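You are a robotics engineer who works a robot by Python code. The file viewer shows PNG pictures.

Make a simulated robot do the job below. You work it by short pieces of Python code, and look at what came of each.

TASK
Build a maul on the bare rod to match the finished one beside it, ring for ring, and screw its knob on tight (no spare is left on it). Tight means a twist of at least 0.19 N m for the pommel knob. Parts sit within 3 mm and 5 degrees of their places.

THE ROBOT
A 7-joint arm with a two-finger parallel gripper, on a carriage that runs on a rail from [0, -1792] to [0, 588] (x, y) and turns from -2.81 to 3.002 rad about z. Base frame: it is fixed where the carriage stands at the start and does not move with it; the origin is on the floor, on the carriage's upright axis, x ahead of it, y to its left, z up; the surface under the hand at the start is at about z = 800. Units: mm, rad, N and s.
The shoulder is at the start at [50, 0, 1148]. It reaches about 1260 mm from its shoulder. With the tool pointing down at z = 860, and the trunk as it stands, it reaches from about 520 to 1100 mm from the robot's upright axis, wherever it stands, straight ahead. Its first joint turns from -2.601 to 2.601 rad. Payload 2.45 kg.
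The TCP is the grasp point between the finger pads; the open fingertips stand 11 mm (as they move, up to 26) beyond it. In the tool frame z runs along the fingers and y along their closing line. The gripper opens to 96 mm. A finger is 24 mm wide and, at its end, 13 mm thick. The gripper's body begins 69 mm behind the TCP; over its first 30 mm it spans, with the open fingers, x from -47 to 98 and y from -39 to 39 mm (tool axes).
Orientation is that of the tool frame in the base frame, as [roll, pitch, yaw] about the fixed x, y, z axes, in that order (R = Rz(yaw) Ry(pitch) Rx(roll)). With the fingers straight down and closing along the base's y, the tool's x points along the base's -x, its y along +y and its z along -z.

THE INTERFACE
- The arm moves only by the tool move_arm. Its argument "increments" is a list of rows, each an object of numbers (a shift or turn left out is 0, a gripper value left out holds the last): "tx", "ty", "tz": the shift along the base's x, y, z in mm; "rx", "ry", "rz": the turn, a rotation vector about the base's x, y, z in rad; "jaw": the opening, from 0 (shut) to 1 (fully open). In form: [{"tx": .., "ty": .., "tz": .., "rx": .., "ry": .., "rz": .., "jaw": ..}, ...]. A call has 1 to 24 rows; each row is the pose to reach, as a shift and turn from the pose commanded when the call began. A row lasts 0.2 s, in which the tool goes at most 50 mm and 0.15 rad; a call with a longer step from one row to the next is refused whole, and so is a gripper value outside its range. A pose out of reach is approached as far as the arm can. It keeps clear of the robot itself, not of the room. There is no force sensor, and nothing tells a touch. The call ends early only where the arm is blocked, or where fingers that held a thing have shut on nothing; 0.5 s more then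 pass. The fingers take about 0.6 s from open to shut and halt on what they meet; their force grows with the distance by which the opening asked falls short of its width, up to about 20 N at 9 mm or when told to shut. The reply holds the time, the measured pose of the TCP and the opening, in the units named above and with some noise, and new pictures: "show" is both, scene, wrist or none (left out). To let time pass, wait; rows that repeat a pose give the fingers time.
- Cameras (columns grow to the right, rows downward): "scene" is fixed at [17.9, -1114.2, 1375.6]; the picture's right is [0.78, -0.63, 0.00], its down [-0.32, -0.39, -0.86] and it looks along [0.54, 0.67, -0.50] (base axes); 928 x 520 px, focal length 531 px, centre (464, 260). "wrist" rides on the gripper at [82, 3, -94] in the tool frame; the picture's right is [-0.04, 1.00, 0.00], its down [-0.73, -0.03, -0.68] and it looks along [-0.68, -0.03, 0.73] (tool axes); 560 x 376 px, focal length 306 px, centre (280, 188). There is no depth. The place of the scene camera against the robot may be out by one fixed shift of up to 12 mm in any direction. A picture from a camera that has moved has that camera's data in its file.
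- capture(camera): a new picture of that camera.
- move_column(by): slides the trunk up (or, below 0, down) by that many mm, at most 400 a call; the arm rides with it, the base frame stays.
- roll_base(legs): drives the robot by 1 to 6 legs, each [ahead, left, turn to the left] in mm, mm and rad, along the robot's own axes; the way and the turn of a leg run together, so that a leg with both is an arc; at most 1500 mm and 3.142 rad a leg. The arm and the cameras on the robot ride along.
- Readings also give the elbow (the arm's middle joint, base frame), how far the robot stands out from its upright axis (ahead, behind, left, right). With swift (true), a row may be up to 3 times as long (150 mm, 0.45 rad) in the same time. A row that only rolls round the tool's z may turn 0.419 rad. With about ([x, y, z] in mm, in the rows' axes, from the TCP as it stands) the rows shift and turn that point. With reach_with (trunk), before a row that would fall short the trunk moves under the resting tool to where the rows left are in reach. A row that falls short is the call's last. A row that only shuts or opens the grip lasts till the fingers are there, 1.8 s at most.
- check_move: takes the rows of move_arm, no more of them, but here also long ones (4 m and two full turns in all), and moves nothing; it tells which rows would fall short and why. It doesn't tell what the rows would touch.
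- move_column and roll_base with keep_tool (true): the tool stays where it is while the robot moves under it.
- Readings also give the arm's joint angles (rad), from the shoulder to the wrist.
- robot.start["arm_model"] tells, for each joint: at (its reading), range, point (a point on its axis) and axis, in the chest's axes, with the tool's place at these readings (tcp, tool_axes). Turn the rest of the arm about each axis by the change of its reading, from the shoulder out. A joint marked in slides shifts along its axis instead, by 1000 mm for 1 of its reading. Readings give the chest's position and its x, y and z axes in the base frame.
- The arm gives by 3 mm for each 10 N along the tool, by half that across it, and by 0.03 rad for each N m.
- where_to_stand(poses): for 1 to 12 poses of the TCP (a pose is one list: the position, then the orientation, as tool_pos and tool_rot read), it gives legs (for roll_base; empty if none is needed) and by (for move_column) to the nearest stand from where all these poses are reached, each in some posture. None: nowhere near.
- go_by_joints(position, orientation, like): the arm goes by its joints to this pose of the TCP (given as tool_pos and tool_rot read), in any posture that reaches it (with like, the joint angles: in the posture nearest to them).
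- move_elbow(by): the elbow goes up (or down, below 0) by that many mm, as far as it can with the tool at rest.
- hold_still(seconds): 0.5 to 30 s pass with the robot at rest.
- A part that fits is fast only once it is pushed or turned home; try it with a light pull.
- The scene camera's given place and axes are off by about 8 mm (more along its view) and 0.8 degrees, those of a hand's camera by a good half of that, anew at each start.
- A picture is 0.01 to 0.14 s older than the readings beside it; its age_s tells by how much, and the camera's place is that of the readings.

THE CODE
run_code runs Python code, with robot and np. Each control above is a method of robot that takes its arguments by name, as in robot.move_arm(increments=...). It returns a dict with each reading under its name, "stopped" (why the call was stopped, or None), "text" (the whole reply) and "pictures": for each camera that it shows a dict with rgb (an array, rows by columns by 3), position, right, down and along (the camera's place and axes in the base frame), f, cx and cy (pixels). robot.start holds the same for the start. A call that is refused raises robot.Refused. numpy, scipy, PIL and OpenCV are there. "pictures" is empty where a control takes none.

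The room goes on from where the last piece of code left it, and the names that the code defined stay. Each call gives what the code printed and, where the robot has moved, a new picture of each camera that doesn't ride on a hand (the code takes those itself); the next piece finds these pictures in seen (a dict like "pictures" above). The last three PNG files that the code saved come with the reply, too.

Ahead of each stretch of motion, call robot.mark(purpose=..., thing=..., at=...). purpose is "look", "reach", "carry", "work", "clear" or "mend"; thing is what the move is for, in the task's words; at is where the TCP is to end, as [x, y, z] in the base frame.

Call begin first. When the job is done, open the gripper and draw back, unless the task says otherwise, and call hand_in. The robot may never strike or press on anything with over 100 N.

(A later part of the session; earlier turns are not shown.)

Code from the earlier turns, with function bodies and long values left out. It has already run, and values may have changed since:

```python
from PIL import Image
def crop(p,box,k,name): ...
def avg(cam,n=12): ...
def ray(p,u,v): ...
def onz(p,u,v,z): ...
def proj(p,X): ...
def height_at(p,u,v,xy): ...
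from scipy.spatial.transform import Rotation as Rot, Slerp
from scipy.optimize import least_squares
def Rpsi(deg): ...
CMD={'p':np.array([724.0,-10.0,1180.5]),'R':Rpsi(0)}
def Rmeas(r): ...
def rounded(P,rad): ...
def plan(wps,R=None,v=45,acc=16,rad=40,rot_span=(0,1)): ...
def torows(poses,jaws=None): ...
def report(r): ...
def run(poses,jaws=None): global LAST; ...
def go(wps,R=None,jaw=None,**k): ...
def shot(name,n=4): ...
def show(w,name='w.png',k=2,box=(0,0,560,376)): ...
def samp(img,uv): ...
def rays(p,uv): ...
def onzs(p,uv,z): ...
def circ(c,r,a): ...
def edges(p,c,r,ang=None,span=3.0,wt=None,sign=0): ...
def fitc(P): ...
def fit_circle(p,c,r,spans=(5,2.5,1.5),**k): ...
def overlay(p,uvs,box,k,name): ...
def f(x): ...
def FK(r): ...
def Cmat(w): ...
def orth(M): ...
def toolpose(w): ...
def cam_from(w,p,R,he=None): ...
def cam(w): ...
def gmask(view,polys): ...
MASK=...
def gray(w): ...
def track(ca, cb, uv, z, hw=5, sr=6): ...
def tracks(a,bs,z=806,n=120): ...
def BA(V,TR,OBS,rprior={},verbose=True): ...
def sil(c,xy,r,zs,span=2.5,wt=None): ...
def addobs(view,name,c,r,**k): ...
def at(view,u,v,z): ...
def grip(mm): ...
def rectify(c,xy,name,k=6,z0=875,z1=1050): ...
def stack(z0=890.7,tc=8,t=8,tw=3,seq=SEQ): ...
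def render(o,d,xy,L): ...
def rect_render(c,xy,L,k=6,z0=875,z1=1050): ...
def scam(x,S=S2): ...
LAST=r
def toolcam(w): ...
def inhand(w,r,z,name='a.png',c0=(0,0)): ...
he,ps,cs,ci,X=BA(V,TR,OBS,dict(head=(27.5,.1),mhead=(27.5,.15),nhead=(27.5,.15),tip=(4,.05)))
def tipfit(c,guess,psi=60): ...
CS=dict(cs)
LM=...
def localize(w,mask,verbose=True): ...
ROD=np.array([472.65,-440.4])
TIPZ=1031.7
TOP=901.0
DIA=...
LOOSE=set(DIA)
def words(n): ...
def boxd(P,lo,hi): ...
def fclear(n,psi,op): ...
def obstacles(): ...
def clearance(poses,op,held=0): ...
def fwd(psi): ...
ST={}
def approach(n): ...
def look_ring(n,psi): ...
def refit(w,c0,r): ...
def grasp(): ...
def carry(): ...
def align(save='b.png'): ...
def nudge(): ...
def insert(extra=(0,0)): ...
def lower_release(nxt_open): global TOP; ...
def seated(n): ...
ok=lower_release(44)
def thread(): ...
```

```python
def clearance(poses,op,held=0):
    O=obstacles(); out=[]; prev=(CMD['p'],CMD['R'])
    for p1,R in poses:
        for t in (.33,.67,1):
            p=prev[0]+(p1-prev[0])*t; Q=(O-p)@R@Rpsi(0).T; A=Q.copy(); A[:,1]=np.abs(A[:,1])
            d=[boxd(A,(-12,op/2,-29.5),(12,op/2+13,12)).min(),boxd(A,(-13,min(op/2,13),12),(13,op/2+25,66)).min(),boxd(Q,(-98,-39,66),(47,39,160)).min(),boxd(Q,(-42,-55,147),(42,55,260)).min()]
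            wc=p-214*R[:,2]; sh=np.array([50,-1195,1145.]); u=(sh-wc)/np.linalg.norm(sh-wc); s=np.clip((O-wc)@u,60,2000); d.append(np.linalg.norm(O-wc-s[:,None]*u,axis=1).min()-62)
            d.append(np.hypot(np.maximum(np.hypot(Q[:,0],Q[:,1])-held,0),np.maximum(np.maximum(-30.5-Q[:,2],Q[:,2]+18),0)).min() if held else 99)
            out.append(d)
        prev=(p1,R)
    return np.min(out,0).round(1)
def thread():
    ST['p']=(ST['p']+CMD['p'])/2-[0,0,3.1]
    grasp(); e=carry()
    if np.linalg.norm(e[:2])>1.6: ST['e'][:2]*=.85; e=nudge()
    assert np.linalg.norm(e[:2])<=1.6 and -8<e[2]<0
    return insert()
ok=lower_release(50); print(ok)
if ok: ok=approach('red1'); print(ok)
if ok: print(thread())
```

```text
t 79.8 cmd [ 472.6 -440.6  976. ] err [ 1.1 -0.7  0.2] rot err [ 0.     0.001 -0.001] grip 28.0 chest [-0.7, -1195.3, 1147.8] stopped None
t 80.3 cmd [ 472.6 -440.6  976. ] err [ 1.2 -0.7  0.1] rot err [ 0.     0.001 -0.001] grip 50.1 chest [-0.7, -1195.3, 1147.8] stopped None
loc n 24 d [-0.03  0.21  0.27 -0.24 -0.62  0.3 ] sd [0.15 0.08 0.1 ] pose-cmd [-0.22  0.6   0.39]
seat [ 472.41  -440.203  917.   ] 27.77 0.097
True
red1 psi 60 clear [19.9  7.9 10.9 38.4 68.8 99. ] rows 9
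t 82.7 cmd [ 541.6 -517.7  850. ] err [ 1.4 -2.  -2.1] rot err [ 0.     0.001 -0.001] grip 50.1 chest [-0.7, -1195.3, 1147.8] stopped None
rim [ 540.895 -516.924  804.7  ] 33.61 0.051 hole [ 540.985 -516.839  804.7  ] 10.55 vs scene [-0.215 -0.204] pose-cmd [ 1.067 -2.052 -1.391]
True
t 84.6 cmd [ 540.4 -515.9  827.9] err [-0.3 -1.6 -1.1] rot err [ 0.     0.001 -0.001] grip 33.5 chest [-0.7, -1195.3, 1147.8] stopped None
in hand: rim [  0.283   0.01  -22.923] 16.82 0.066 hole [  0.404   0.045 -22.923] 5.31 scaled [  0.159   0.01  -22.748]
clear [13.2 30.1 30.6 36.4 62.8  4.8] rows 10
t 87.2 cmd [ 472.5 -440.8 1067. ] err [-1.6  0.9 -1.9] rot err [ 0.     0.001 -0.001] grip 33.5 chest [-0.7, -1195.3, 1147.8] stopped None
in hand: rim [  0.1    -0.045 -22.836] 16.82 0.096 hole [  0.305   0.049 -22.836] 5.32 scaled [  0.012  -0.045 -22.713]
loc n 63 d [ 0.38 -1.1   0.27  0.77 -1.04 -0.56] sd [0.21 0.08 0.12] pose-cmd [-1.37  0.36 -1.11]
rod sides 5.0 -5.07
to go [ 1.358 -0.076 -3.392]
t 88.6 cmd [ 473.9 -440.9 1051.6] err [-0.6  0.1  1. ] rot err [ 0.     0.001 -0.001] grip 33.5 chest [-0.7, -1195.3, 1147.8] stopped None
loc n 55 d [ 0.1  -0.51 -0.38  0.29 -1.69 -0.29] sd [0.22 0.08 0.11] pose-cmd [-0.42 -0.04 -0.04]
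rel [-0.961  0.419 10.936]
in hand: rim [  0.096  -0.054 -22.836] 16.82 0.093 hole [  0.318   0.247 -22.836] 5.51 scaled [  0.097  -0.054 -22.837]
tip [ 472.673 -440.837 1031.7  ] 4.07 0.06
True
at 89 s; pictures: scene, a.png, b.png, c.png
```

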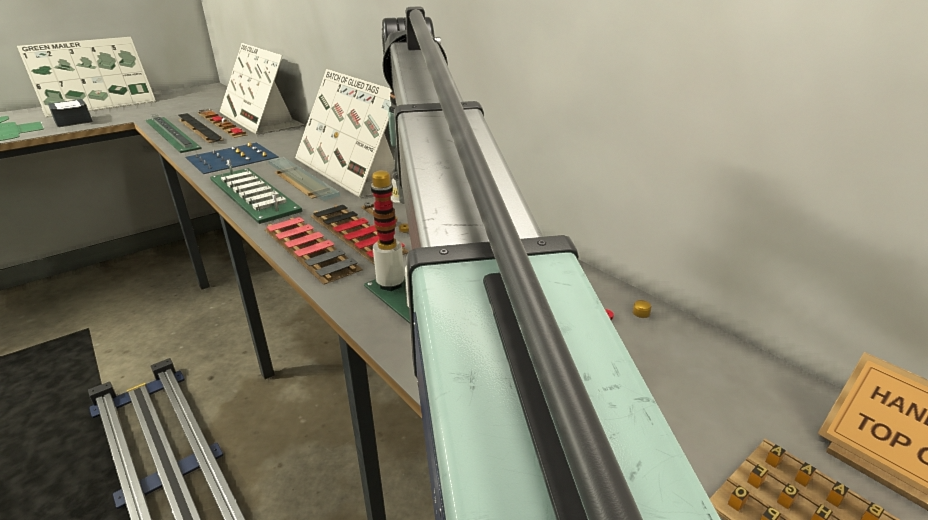

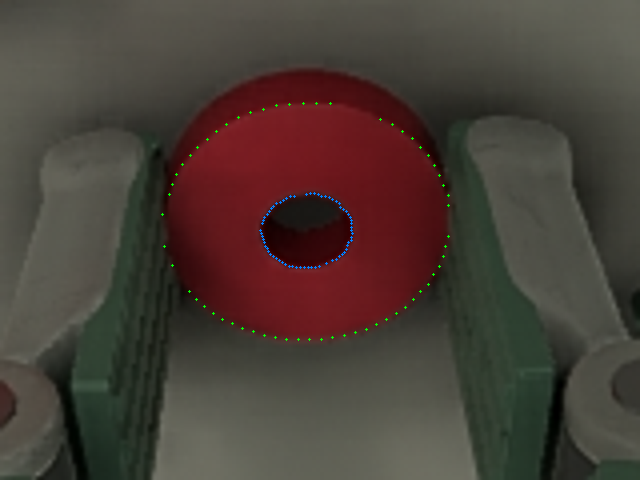

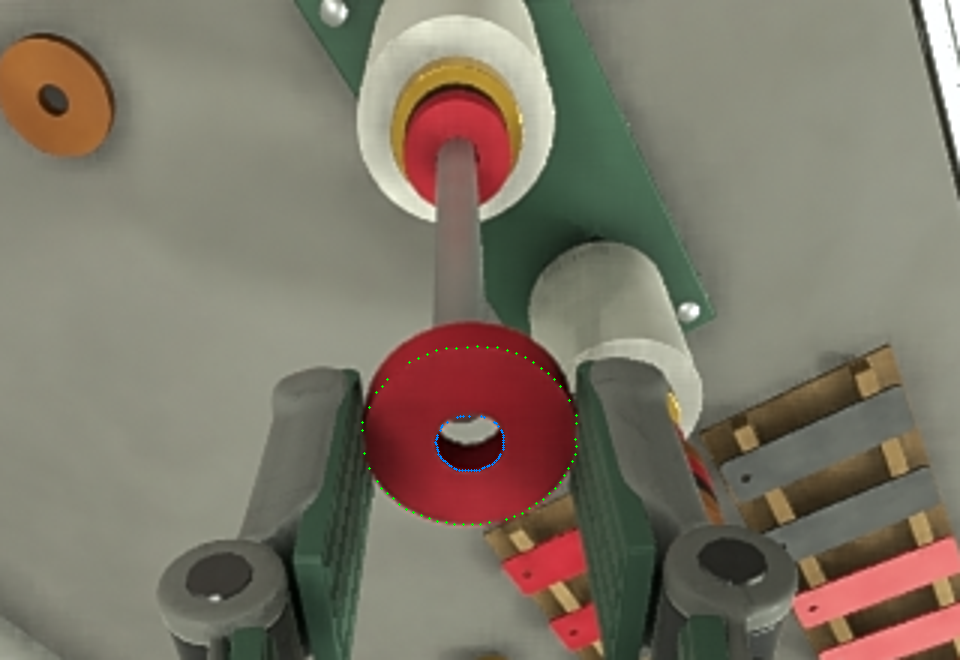

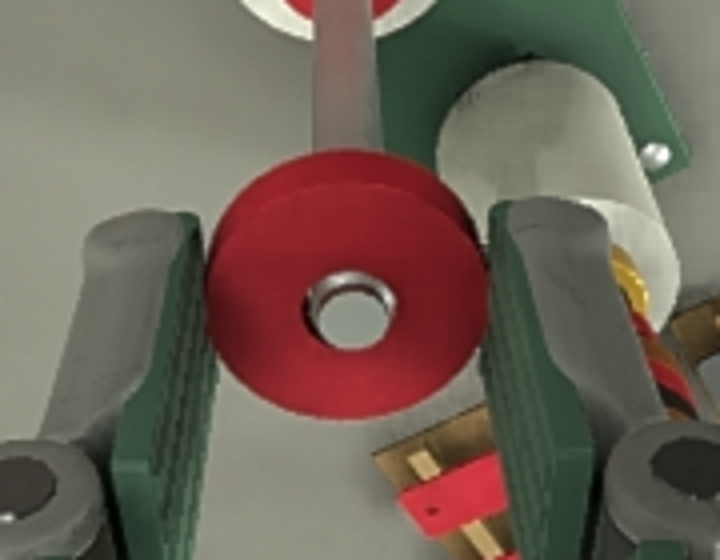

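```python
def thread():
    ST['p']=(ST['p']+CMD['p'])/2-[0,0,2.9]
    grasp(); e=carry()
    if np.linalg.norm(e[:2])>1.7: ST['e'][:2]*=.8; e=nudge()
    assert np.linalg.norm(e[:2])<=1.7 and -8<e[2]<0
    return insert(-.25*e[:2])
def cycle(n):
    ok=lower_release(DIA[n]+16); print('seated',ok); assert ok
    ok=approach(n); print('found',ok); assert ok
    ok=thread(); print('threaded',ok)
    ims=[Image.open(f).convert('RGB') for f in ('d.png','a.png','b.png','c.png')]; ims=[im.resize((int(im.width*480/im.height),480)) for im in ims]
    W=Image.new('RGB',(1340,960)); W.paste(ims[0],(0,0)); W.paste(ims[1],(700,0)); W.paste(ims[2],(0,480)); W.paste(ims[3],(700,480))
    import os
    for f in ('d.png','a.png','b.png','c.png'): os.remove(f)
    W.save('m.png')
cycle('blk4')
```

```text
t 90.3 cmd [ 472.6 -440.7  976. ] err [ 0.4 -1.3  0. ] rot err [ 0.     0.001 -0.001] grip 33.5 chest [-0.7, -1195.3, 1147.8] stopped None
t 90.8 cmd [ 472.6 -440.7  976. ] err [ 0.5 -1.4 -0.1] rot err [ 0.     0.001 -0.001] grip 50.1 chest [-0.7, -1195.3, 1147.8] stopped None
loc n 24 d [ 0.77  0.93  0.36 -0.72 -0.88  0.26] sd [0.16 0.08 0.11] pose-cmd [ 0.99 -0.55 -0.12]
seat [ 472.291 -440.103  925.   ] 33.98 0.068
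seated True
blk4 psi 60 clear [ 19.9   7.9  11.   89.  104.5  99. ] rows 13
t 93.9 cmd [ 434.6 -859.1  850. ] err [-4.7  0.8  0.5] rot err [ 0.001 -0.001  0.003] grip 49.5 chest [-0.7, -1195.3, 1147.8] stopped None
rim [ 435.689 -857.749  804.7  ] 33.63 0.062 hole [ 435.607 -857.707  804.7  ] 10.69 vs scene [1.608 0.373] pose-cmd [-4.609  1.291  0.358]
found True
t 95.6 cmd [ 438.  -858.4  826.8] err [-0.3  0.6  2.3] rot err [ 0.002 -0.001  0.   ] grip 33.5 chest [-0.7, -1195.3, 1147.8] stopped None
in hand: rim [ -0.678   0.013 -23.385] 16.82 0.065 hole [ -0.586  -0.021 -23.385] 5.35 scaled [ -0.785   0.013 -23.232]
clear [ 13.5  48.5  95.6 174.7 184.4   5.3] rows 15
t 99.1 cmd [ 473.  -440.  1067.5] err [-0.  -1.7  0.9] rot err [0.    0.001 0.   ] grip 33.5 chest [-0.7, -1195.3, 1147.8] stopped None
in hand: rim [ -0.79    0.009 -23.308] 16.82 0.092 hole [ -0.718  -0.018 -23.308] 5.37 scaled [ -0.908   0.009 -23.14 ]
loc n 63 d [ 0.29 -0.54 -0.78  0.93 -0.55 -0.53] sd [0.18 0.08 0.12] pose-cmd [ 0.07 -2.04 -0.12]
rod sides 4.87 -5.27
to go [-0.055  2.232 -4.383]
t 99.9 cmd [ 473.  -438.2 1065.3] err [-0.8 -1.8  0.3] rot err [ 0.002 -0.001  0.   ] grip 33.5 chest [-0.7, -1195.3, 1147.8] stopped None
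in hand: rim [ -0.791   0.018 -23.308] 16.83 0.079 hole [ -0.712  -0.012 -23.308] 5.37 scaled [ -0.932   0.018 -23.106]
loc n 62 d [ 0.63  0.05  0.15  0.82 -0.6  -0.81] sd [0.19 0.08 0.11] pose-cmd [-0.29 -1.45  0.16]
rod sides 5.06 -5.13
to go [ 0.331 -0.146 -2.47 ]
t 101.3 cmd [ 473.2 -438.3 1050.9] err [ 1.5 -0.8 -0.3] rot err [0.    0.001 0.   ] grip 33.5 chest [-0.7, -1195.3, 1147.8] stopped None
loc n 55 d [-0.19 -0.03 -0.19  0.62 -0.12 -0.6 ] sd [0.16 0.08 0.12] pose-cmd [ 0.29 -0.47 -0.13]
rel [-0.461 -0.99  12.288]
in hand: rim [ -0.791  -0.002 -23.308] 16.82 0.091 hole [ -0.78    0.039 -23.308] 5.3 scaled [ -0.732  -0.002 -23.394]
tip [ 472.621 -440.209 1031.7  ] 4.08 0.05
threaded True
at 101 s; pictures: scene, m.png
```

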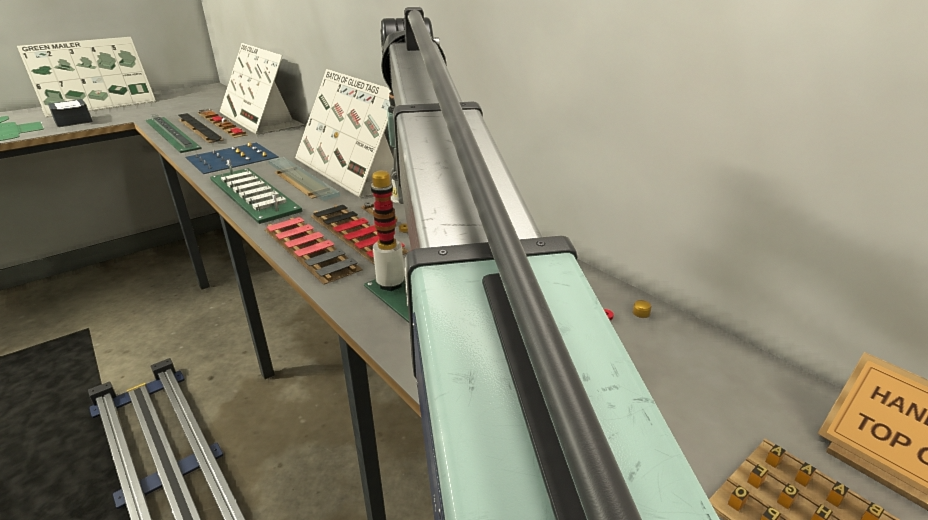

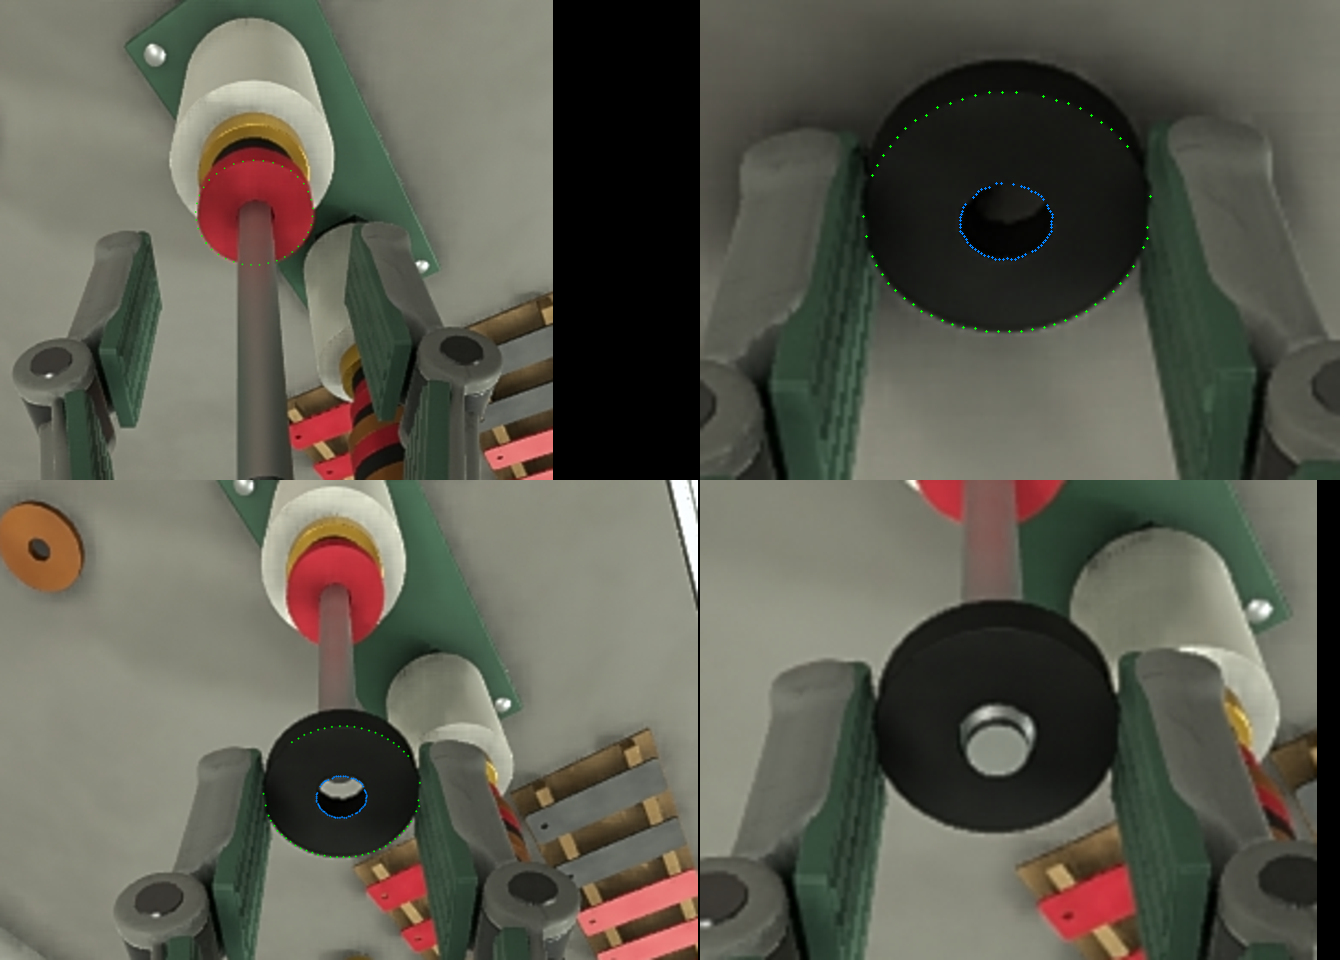

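```python
cycle('tan1')
```

```text
t 102.9 cmd [ 473.1 -439.9  976. ] err [0.  0.2 0.5] rot err [ 0.002 -0.001  0.   ] grip 33.5 chest [-0.7, -1195.3, 1147.8] stopped None
t 103.7 cmd [ 473.1 -439.9  976. ] err [0.  0.1 0.5] rot err [ 0.002 -0.001  0.   ] grip 56.0 chest [-0.7, -1195.3, 1147.8] stopped None
loc n 24 d [ 0.36 -0.51 -0.09 -0.35 -0.69 -0.21] sd [0.15 0.08 0.11] pose-cmd [-0.4  -0.04 -0.81]
seat [ 472.412 -440.445  933.   ] 33.99 0.163
seated True
tan1 psi 60 clear [17.8  7.9 10.9 85.9 82.8 99. ] rows 10
t 106.2 cmd [ 604.8 -503.2  850. ] err [1.2 0.8 0.2] rot err [0.    0.001 0.   ] grip 56.0 chest [-0.7, -1195.3, 1147.8] stopped None
rim [ 604.994 -502.373  804.7  ] 39.47 0.052 hole [ 605.013 -502.338  804.7  ] 10.65 vs scene [ 0.655 -0.199] pose-cmd [0.219 0.753 0.832]
found True
t 108.1 cmd [ 604.9 -502.7  826.6] err [-0.5  0.5 -1.1] rot err [0.    0.001 0.   ] grip 39.9 chest [-0.7, -1195.3, 1147.8] stopped None
in hand: rim [  0.134   0.005 -21.286] 19.78 0.065 hole [  0.287   0.027 -21.286] 5.35 scaled [  0.22    0.005 -21.407]
clear [15.5 45.3 79.3 85.7 78.8  3.3] rows 11
t 110.9 cmd [ 472.6 -440.8 1065.5] err [ 0.3 -2.3 -1.5] rot err [ 0.002 -0.001  0.   ] grip 39.9 chest [-0.7, -1195.3, 1147.8] stopped None
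in hand: rim [  0.166   0.13  -21.346] 19.84 0.106 hole [  0.277   0.032 -21.346] 5.37 scaled [  0.003   0.129 -21.119]
loc n 56 d [-0.74 -0.65 -0.67  0.67 -0.03 -0.49] sd [0.17 0.17 0.32] pose-cmd [-0.39 -1.77 -1.58]
rod sides 5.0 -4.87
to go [ 0.492  1.857 -2.92 ]
t 111.7 cmd [ 473.  -439.3 1064.8] err [-0.3 -1.4 -0. ] rot err [0.    0.001 0.   ] grip 39.9 chest [-0.7, -1195.3, 1147.8] stopped None
in hand: rim [  0.178   0.14  -21.346] 19.85 0.129 hole [  0.24    0.045 -21.346] 5.4 scaled [ -0.033   0.139 -21.054]
loc n 56 d [ 0.74  0.11 -0.42  0.91 -0.5  -0.87] sd [0.19 0.16 0.32] pose-cmd [ 0.25 -0.19 -0.87]
rod sides 4.94 -5.12
to go [-0.524 -1.213 -2.913]
t 113.1 cmd [ 472.6 -440.2 1049.9] err [-0.1 -0.9  0.6] rot err [0.    0.001 0.   ] grip 39.9 chest [-0.7, -1195.3, 1147.8] stopped None
loc n 49 d [ 0.13 -0.43 -0.71  0.96 -0.41 -1.12] sd [0.18 0.17 0.34] pose-cmd [ 0.11 -0.16  0.31]
rel [ 0.    -0.325 10.818]
in hand: rim [  0.152   0.063 -21.346] 19.81 0.099 hole [ -0.045  -0.027 -21.346] 5.14 scaled [  0.309   0.063 -21.565]
tip [ 472.374 -440.99  1031.7  ] 4.03 0.05
threaded True
at 113 s; pictures: scene, m.png
```

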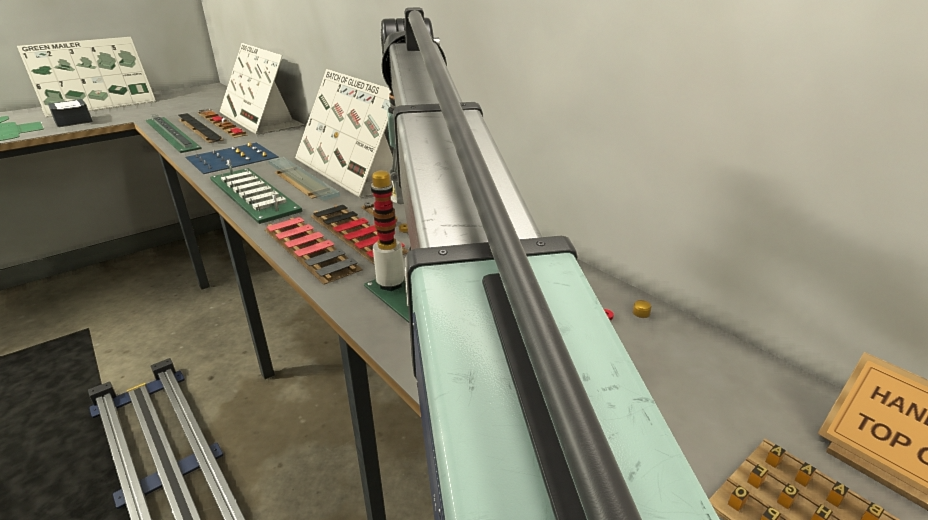

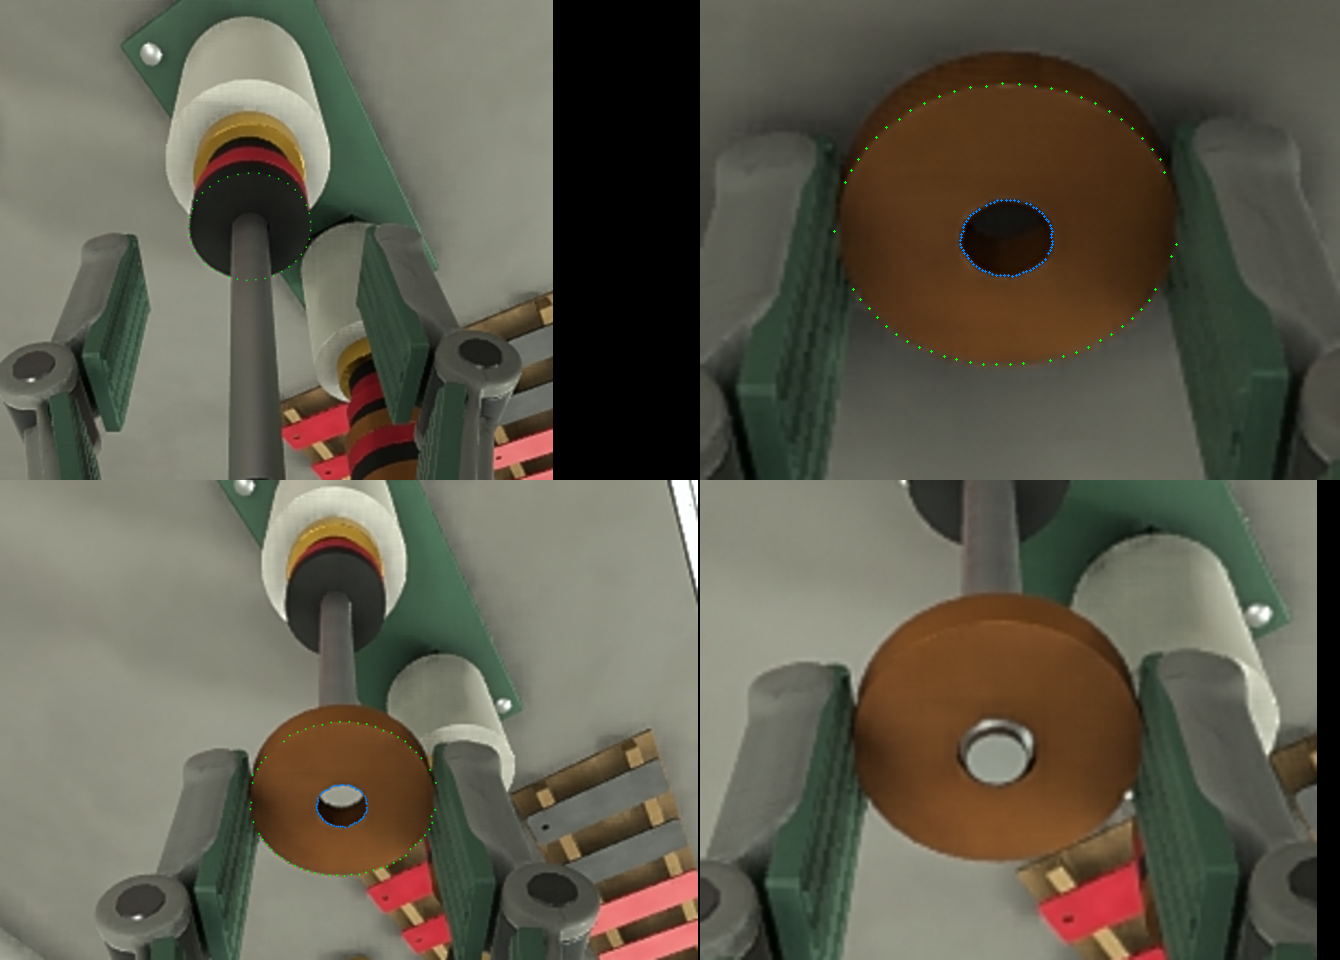

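```python
def align(save='b.png'):
    n=ST['n']; w=shot(n+'_a',6); X,a,h=refit(w,ST['Xg'],DIA[n]/2-.2)
    ST['Xh']=a['c']; ST['rh']=a['r']
    p,R=localize(w,MASK['b3']); cur=p+R@Rpsi(0).T@(ST['Xh']-[0,0,8]); e=np.r_[ROD,TIPZ]-cur
    print('to go',e); ST['e']=e; ST['err']=p-CMD['p']
    overlay(w,[a['uv'],h['uv']],(130,0,450,220),3,save)
    assert np.linalg.norm(a['c']-ST['Xg'])<.5 and abs(X[2]-ST['zh'])<2.5
    return e
def carry():
    n=ST['n']; p=CMD['p']; off=Rpsi(60)@Rpsi(0).T@ST['Xg']
    end=np.r_[ROD-off[:2]-.35*fwd(60)[:2],TIPZ+5.5+8-off[2]]
    u=(p-end)*[1,1,0]; D=np.linalg.norm(u); u/=D
    wps=[p+[0,0,70 if D>170 else 140],end+u*62+[0,0,15],end+[0,0,15],end]
    poses=plan(wps,Rpsi(60),rad=[50,40,12],rot_span=(.1,.8))+[(end-[0,0,1.2],Rpsi(60))]; cl=clearance(poses,DIA[n],DIA[n]/2); print('clear',cl,'rows',len(poses)); assert cl.min()>2
    robot.mark(purpose='carry',thing=words(n),at=[472.7,-440.5,float(max(976,round(TOP+33)))])
    run(poses); return align()
def thread():
    ST['p']=(ST['p']+CMD['p'])/2-[0,0,3.3]
    grasp(); e=carry()
    if np.linalg.norm(e[:2])>2.4: ST['e'][:2]*=.65; e=nudge()
    assert np.linalg.norm(e[:2])<=2.4 and -8<e[2]<0
    return insert(-.38*ST['err'][:2]-.35*fwd(60)[:2])
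cycle('red5')
```

```text
t 114.7 cmd [ 472.7 -440.8  976. ] err [ 0.  -0.6  2.1] rot err [ 0.002 -0.001  0.   ] grip 39.9 chest [-0.7, -1195.3, 1147.8] stopped None
t 115.2 cmd [ 472.7 -440.8  976. ] err [ 0.1 -0.6  2.1] rot err [ 0.002 -0.001  0.   ] grip 55.7 chest [-0.7, -1195.3, 1147.8] stopped None
loc n 19 d [ 1.19  0.69 -0.2  -0.18 -0.45 -0.85] sd [0.16 0.21 0.27] pose-cmd [-0.13 -0.02  0.59]
seat [ 472.935 -440.524  941.   ] 39.88 0.066
seated True
red5 psi 60 clear [  9.9   7.8  11.   88.9 104.4  99. ] rows 12
t 118.1 cmd [ 531.5 -773.4  850. ] err [-0.3  0.3  1.8] rot err [ 0.002 -0.001  0.   ] grip 55.7 chest [-0.7, -1195.3, 1147.8] stopped None
rim [ 533.039 -771.492  804.7  ] 39.6 0.056 hole [ 533.066 -771.364  804.7  ] 10.64 vs scene [2.034 0.862] pose-cmd [-1.083  0.635  1.126]
found True
t 120.1 cmd [ 533.6 -771.8  826.8] err [-1.   1.   0.9] rot err [ 0.002 -0.001  0.   ] grip 39.3 chest [-0.7, -1195.3, 1147.8] stopped None
in hand: rim [ -1.446  -0.026 -22.862] 19.77 0.063 hole [ -1.255   0.06  -22.862] 5.35 scaled [ -1.332  -0.026 -23.026]
clear [ 16.   47.9  94.6 158.7 183.8   4.7] rows 14
t 123.4 cmd [ 473.1 -439.5 1066.9] err [-0.4  0.4 -0.4] rot err [ 0.002 -0.001  0.   ] grip 39.3 chest [-0.7, -1195.3, 1147.8] stopped None
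in hand: rim [ -1.366   0.084 -22.944] 19.83 0.124 hole [ -1.244   0.049 -22.944] 5.38 scaled [ -1.47    0.083 -22.794]
loc n 56 d [ 0.54 -0.01 -0.14  0.46 -0.23 -0.44] sd [0.18 0.15 0.29] pose-cmd [-0.17 -0.06 -0.38]
to go [ 0.402  0.206 -3.918]
t 124.9 cmd [ 473.4 -439.6 1051. ] err [-0.2 -0.2  1.1] rot err [ 0.002 -0.001  0.   ] grip 39.3 chest [-0.7, -1195.3, 1147.8] stopped None
loc n 49 d [-0.22 -0.55 -0.45  0.06 -0.06 -0.47] sd [0.17 0.17 0.3 ] pose-cmd [-0.57 -0.35 -0.43]
rel [ 0.514  0.598 12.048]
in hand: rim [ -1.412   0.003 -22.944] 19.79 0.09 hole [ -0.7    -0.024 -22.944] 5.6 scaled [ -1.281   0.003 -23.132]
tip [ 472.436 -440.907 1031.7  ] 4.04 0.058
threaded True
at 125 s; pictures: scene, m.png
```

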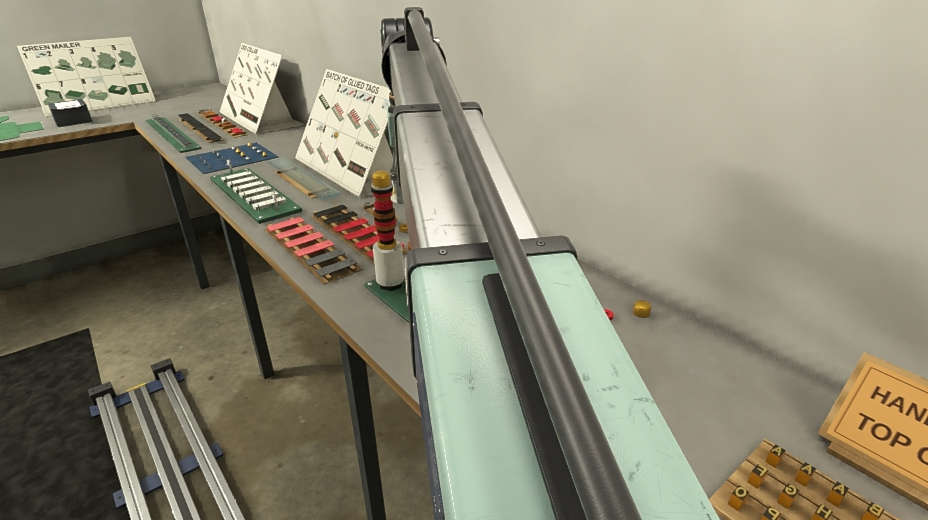

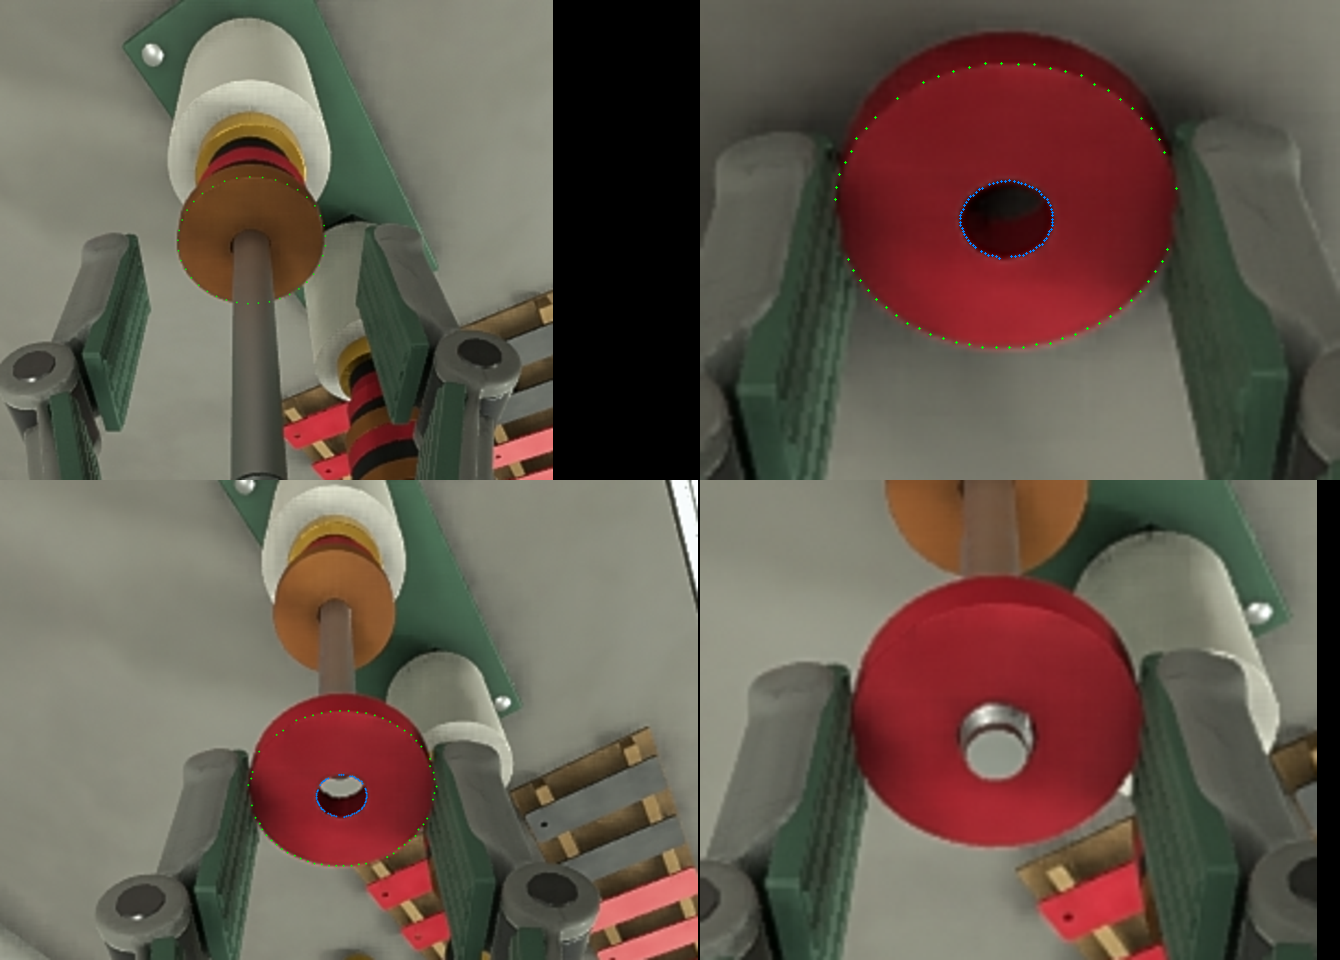

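```python
def localize(w,mask,verbose=True):
    p0,R0=toolpose(w); c=cam_from(w,p0,R0); P=[];U=[]
    for t,Xi in LM:
        q=proj(c,Xi)
        if not(7<q[0]<553 and 7<q[1]<300) or mask[int(q[1])-4:int(q[1])+5,int(q[0])-4:int(q[0])+5].min()==0: continue
        v=min(t,key=lambda v:np.linalg.norm(CS[v]['position']-c['position']))
        q,s=track(CS[v],c,proj(CS[v],Xi),Xi[2],sr=4)
        if s>.92: P.append(Xi);U.append(q)
    P=np.array(P);U=np.array(U); hc=ci['nhead']
    huv,_=edges(c,hc[:3],hc[3],ang=np.radians(np.r_[-48:-10:2,130:168:2]),span=2.5,wt=(1,1,1),sign=-1)
    def f(x):
        c=cam_from(w,p0+x[:3],Rot.from_rotvec(x[3:]/1000).as_matrix()@R0)
        return np.r_[((proj(c,P)-U)/.15).ravel(),x/[.5,.5,.5,.7,.7,.7],(np.linalg.norm(onzs(c,huv,hc[2])[:,:2]-hc[:2],axis=1)-hc[3])/.8]
    o=least_squares(f,np.zeros(6),loss='soft_l1',f_scale=1.5); sd=np.sqrt(np.diag(np.linalg.inv(o.jac.T@o.jac)))
    p,R=p0+o.x[:3],Rot.from_rotvec(o.x[3:]/1000).as_matrix()@R0
    if verbose: print('loc n',len(P),'d',o.x.round(2),'sd',sd[:3].round(2),'pose-cmd',(p-w['cmd_p']).round(2))
    return p,R
cycle('blk2')
```

```text
t 126.6 cmd [ 473.4 -439.5  976. ] err [ 1.4  0.3 -0.2] rot err [ 0.002 -0.001  0.   ] grip 39.3 chest [-0.7, -1195.3, 1147.8] stopped None
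t 127.1 cmd [ 473.4 -439.5  976. ] err [ 1.5  0.4 -0.4] rot err [ 0.002 -0.001  0.   ] grip 55.8 chest [-0.7, -1195.3, 1147.8] stopped None
loc n 17 d [ 0.25  1.28 -0.41 -0.5  -0.28 -0.27] sd [0.14 0.2  0.28] pose-cmd [ 1.18  1.83 -0.65]
seat [ 472.287 -439.86   949.   ] 39.65 0.065
seated True
blk2 psi 60 clear [  7.8   7.8  11.   88.3 104.   99. ] rows 9
t 129.4 cmd [ 463.5 -657.4  850. ] err [1.4 1.5 0.4] rot err [ 0.001 -0.002  0.002] grip 55.8 chest [-0.7, -1195.3, 1147.8] stopped None
rim [ 463.619 -656.316  804.7  ] 39.66 0.061 hole [ 463.571 -656.263  804.7  ] 10.71 vs scene [0.592 0.058] pose-cmd [0.307 1.065 0.828]
found True
t 131.0 cmd [ 463.5 -656.8  827. ] err [1.  0.3 1.5] rot err [0.001 0.001 0.   ] grip 40.1 chest [-0.7, -1195.3, 1147.8] stopped None
in hand: rim [ -0.271  -0.019 -23.477] 19.78 0.064 hole [ -0.2     0.044 -23.477] 5.36 scaled [ -0.187  -0.019 -23.597]
clear [ 16.3  48.5  74.5 125.9 184.6   5.3] rows 12
t 133.9 cmd [ 472.6 -440.5 1067.5] err [0.3 1.4 0.5] rot err [0.001 0.001 0.   ] grip 40.1 chest [-0.7, -1195.3, 1147.8] stopped None
in hand: rim [ -0.267  -0.014 -23.537] 19.8 0.083 hole [ -0.244   0.059 -23.537] 5.4 scaled [ -0.265  -0.014 -23.538]
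loc n 56 d [ 0.25  0.14 -0.97  1.15 -0.85 -1.5 ] sd [0.21 0.15 0.35] pose-cmd [-0.28  2.36 -0.52]
to go [ 0.47  -2.108 -3.782]
t 135.3 cmd [ 473.  -443.8 1051.8] err [-0.5 -1.9  6. ] rot err [ 0.005 -0.003  0.001] grip 39.6 chest [-0.4, -1196.3, 1149.0] stopped None
loc n 53 d [-1.53 -0.33 -1.88  0.24  0.12 -1.11] sd [0.18 0.17 0.32] pose-cmd [-1.83 -0.71  4.1 ]
rel [1.534 4.172 7.383]
in hand: rim [  0.085   0.321 -23.537] 20.95 0.273 hole [ -0.08    0.019 -23.537] 5.19 scaled [ -4.502   0.295 -17.029]
tip [ 471.63  -445.406 1031.7  ] 3.59 0.302
threaded False
at 135 s; pictures: scene, m.png
```

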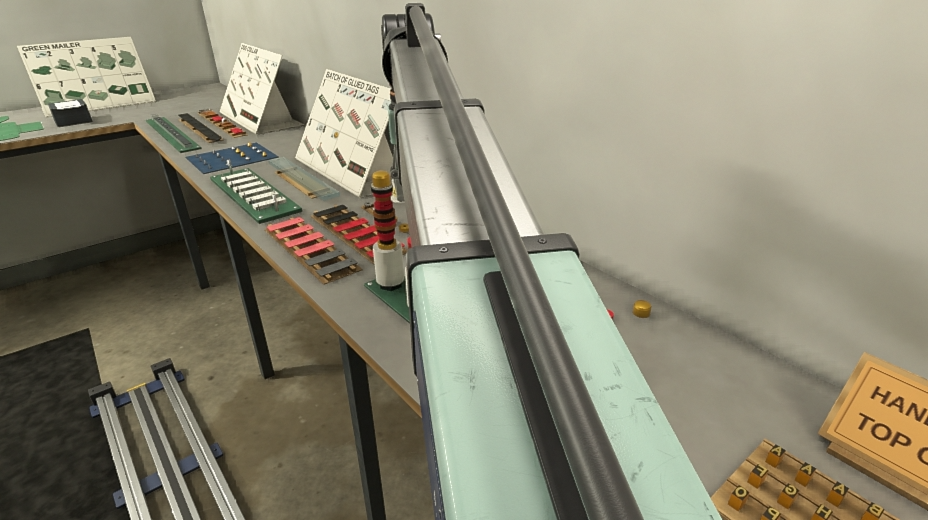

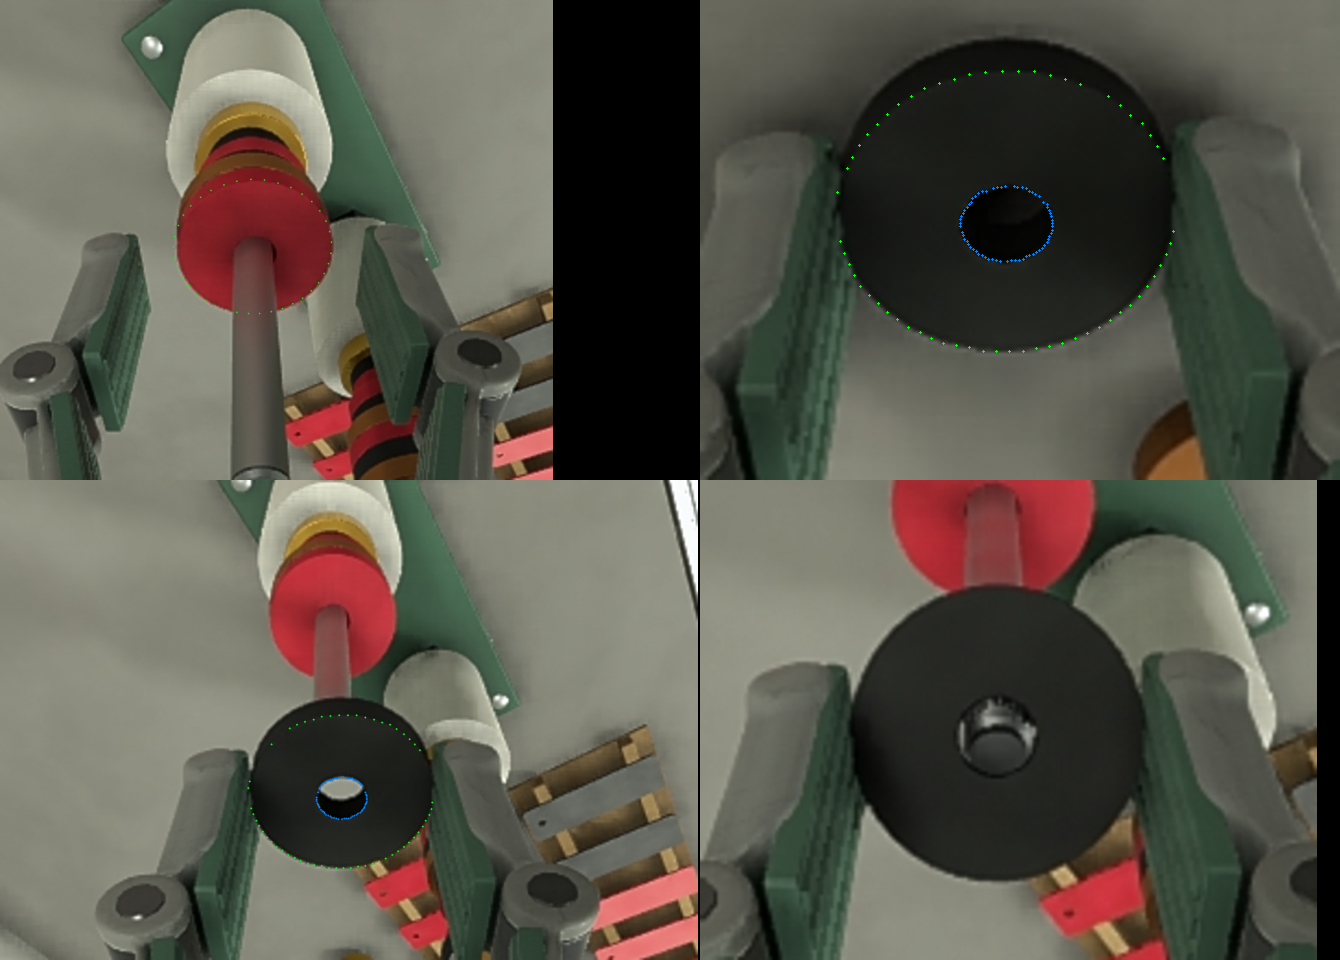

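```python
w=shot('blk2_j',16)
g=w['rgbf']; Image.fromarray(np.clip(255*(g/160)**.55,0,255).astype(np.uint8)).crop((225,80,350,185)).resize((1125,945),Image.BICUBIC).save('a.png')
def tiltcam(c,C,th):
    # camera seen from a frame in which a ring at C, tilted by th about y (far edge up), lies flat
    Q=Rot.from_rotvec([0,th,0]).as_matrix(); d=dict(c); d.update(position=Q@(c['position']-C),right=Q@c['right'],down=Q@c['down'],along=Q@c['along']); return d
def fit_tilt(w,C,th,r,spans=(4,2,1.2,1)):
    c=toolcam(w); x=np.r_[C,th]
    for sp in spans:
        uv,_=edges(tiltcam(c,x[:3],x[3]),[0,0,0],r,span=sp); hv,_=edges(tiltcam(c,x[:3],x[3]),[0,0,0],5.35,span=min(sp,1.5))
        def f(x):
            t=tiltcam(c,x[:3],x[3]); return np.r_[np.linalg.norm(onzs(t,uv,0)[:,:2],axis=1)-r,.5*(np.linalg.norm(onzs(t,hv,0)[:,:2],axis=1)-5.35)]
        o=least_squares(f,x,loss='soft_l1',f_scale=.1); x=o.x
    return x,np.median(np.abs(o.fun)),uv,hv
for th in (.25,.4,.55):
    x,m,uv,hv=fit_tilt(w,[-2,0,-21],th,19.8); print(x,m)
overlay(w,[uv,hv],(225,80,350,185),6,'b.png')
print(LAST['text'])
```

```text
[ -2.206   0.04  -21.498   0.539] 0.09498362205166089
[ -2.239   0.044 -21.366   0.522] 0.09291519588101504
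[ -2.275   0.052 -21.243   0.509] 0.09104443655219718
t: 135.3
tool_pos: [472.5, -445.7, 1057.8]
tool_rot: [3.141, 0.006, -2.093]
grip_width: 39.6
joint angles: [-1.068, 1.716, 0.206, 0.206, 0.0, -1.71, 0.012]
elbow: [423.8, -533.1, 1258.5]
joints allow a turn about the tool's z of: [2.967, -2.967]
trunk travel left (down, up): [-653.0, 57.0]
robot x, y, heading: [3.1, -1194.3, -0.011]
stands out: [515.0, 267.0, 1994.0, 808.0]
chest position: [-0.4, -1196.3, 1149.0]
chest axes: [[1.0, -0.0092, 0.0005], [0.0092, 1.0, 0.0006], [-0.0005, -0.0006, 1.0]]
at 135 s; pictures: a.png, b.png
```

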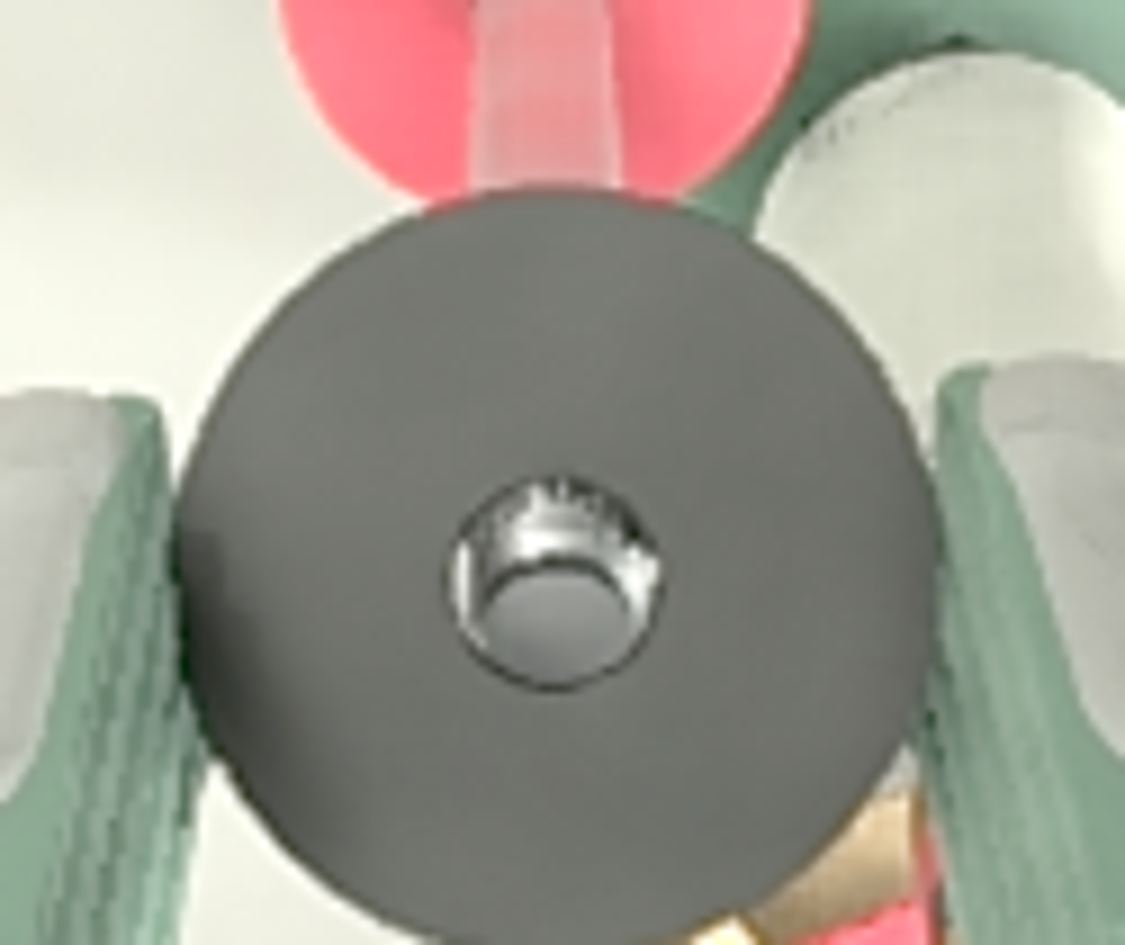

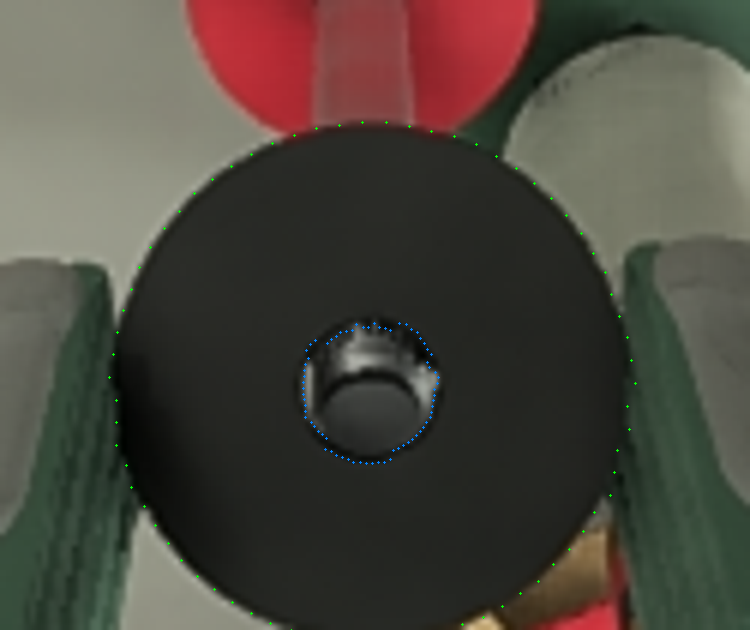

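```python
robot.mark(purpose='mend',thing='large black ring',at=[480,-428,1060])
P1=np.r_[ROD+14.7*fwd(60)[:2],1074.]
r=go([(472.8,-442,1075),P1],v=12,acc=6,rad=6)
w=shot('blk2_j2',12); p,R=localize(w,MASK['b3']&MASK['head4'])
for th in (.4,.6):
    x,m,uv,hv=fit_tilt(w,[-2,0,-21.4],th,19.8); print(x,m)
print('tip in hand frame',(np.r_[ROD,TIPZ]-p)@R@Rpsi(0).T)
g=w['rgbf']; Image.fromarray(np.clip(255*(g/200)**.6,0,255).astype(np.uint8)).crop((200,0,380,200)).resize((900,1000),Image.BICUBIC).save('a.png')
```

```text
t 136.7 cmd [ 480.  -427.7 1074. ] err [-0.3 -1.  -0.5] rot err [0.    0.001 0.   ] grip 39.6 chest [-0.1, -1196.2, 1149.1] stopped None
loc n 55 d [-0.4   0.27 -0.23  1.33 -0.07  0.  ] sd [0.17 0.14 0.3 ] pose-cmd [-1.15 -0.11 -0.3 ]
[ -2.115   0.018 -21.898   0.584] 0.08342328784777386
[ -2.116   0.021 -21.896   0.583] 0.08517115635686778
tip in hand frame [-14.073  -0.964 -41.989]
at 137 s; pictures: scene, a.png
```

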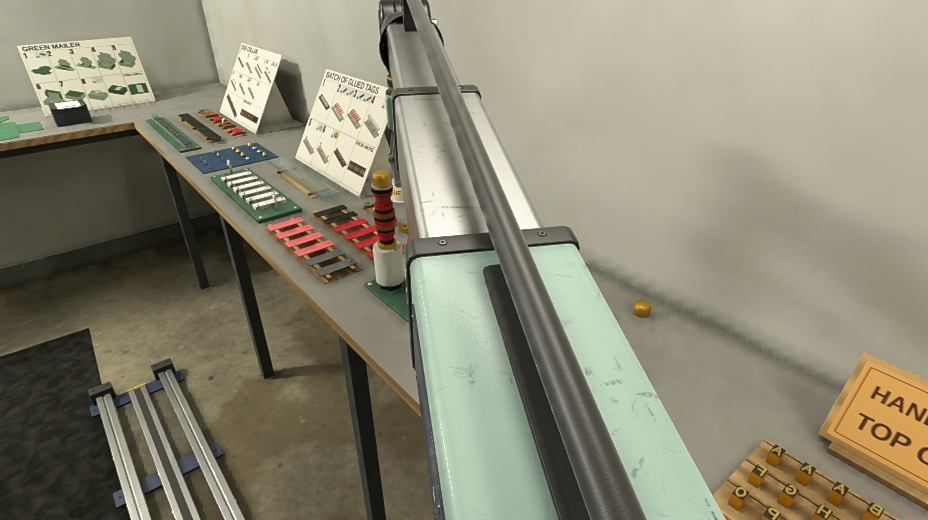

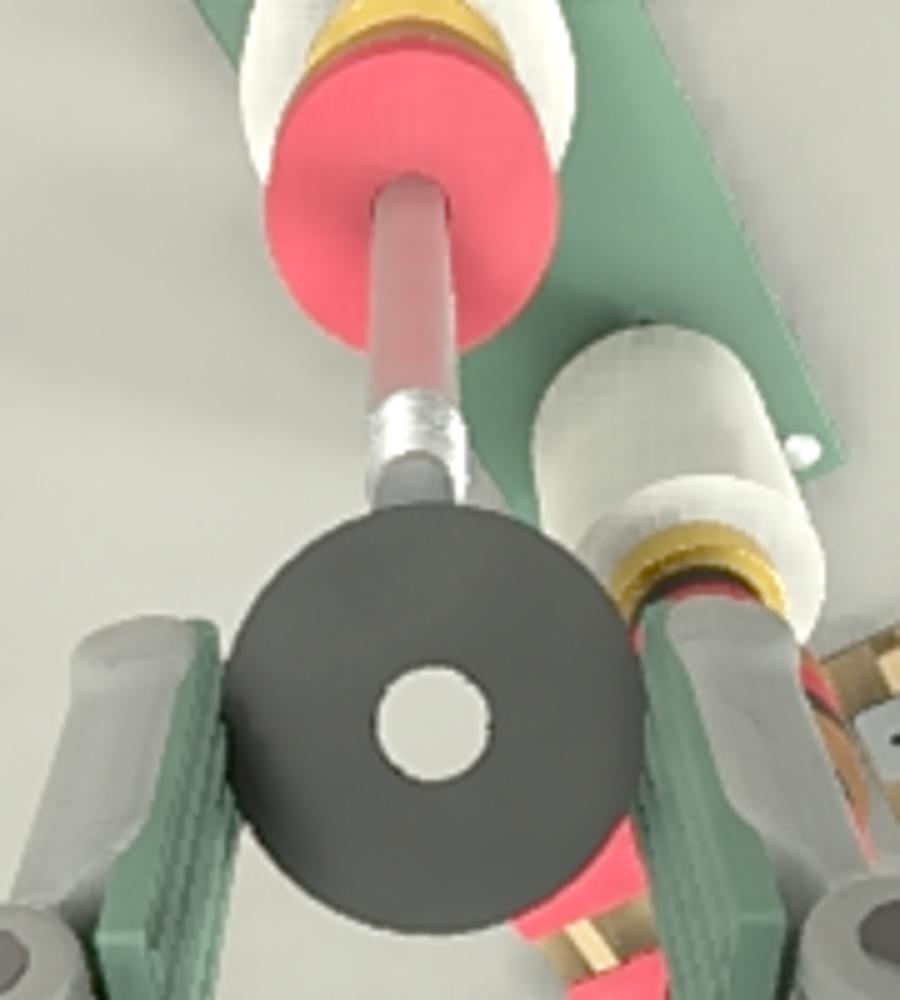

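```python
p0=CMD['p']+[.3,-.3,0]
r=run([(p0-[0,0,d],CMD['R']) for d in (2,4,6,8,10,12,13)])
w=shot('blk2_j3',12); p,R=localize(w,MASK['b3']&MASK['head4'])
for th in (0,.1,.2,.3):
    x,m,uv,hv=fit_tilt(w,[-4*np.sin(th),0,-21.4],th,19.8,spans=(2.5,1.5,1,1)); print(x,m)
print('tip in hand frame',(np.r_[ROD,TIPZ]-p)@R@Rpsi(0).T)
def gam(w,box,k,name,top=200):
    Image.fromarray(np.clip(255*(w['rgbf']/top)**.6,0,255).astype(np.uint8)).crop(box).resize(((box[2]-box[0])*k,(box[3]-box[1])*k),Image.BICUBIC).save(name)
gam(w,(220,70,355,195),8,'a.png')
```

```text
t 138.3 cmd [ 480.3 -428.  1061. ] err [ 0.3 -2.2  2.6] rot err [0.    0.001 0.   ] grip 39.6 chest [-0.2, -1196.4, 1149.1] stopped None
loc n 53 d [-0.27  1.05 -1.5   1.51 -0.89 -1.12] sd [0.21 0.16 0.4 ] pose-cmd [-0.24 -0.28  1.18]
[ -1.311   0.086 -18.778   0.152] 0.09075067240292078
[ -1.285   0.081 -18.814   0.153] 0.08733122368131752
[ -2.271   0.061 -18.938   0.245] 0.22954380100564964
[ -2.288   0.066 -18.921   0.246] 0.22553301792307545
tip in hand frame [-14.275   0.299 -30.456]
at 138 s; pictures: scene, a.png
```

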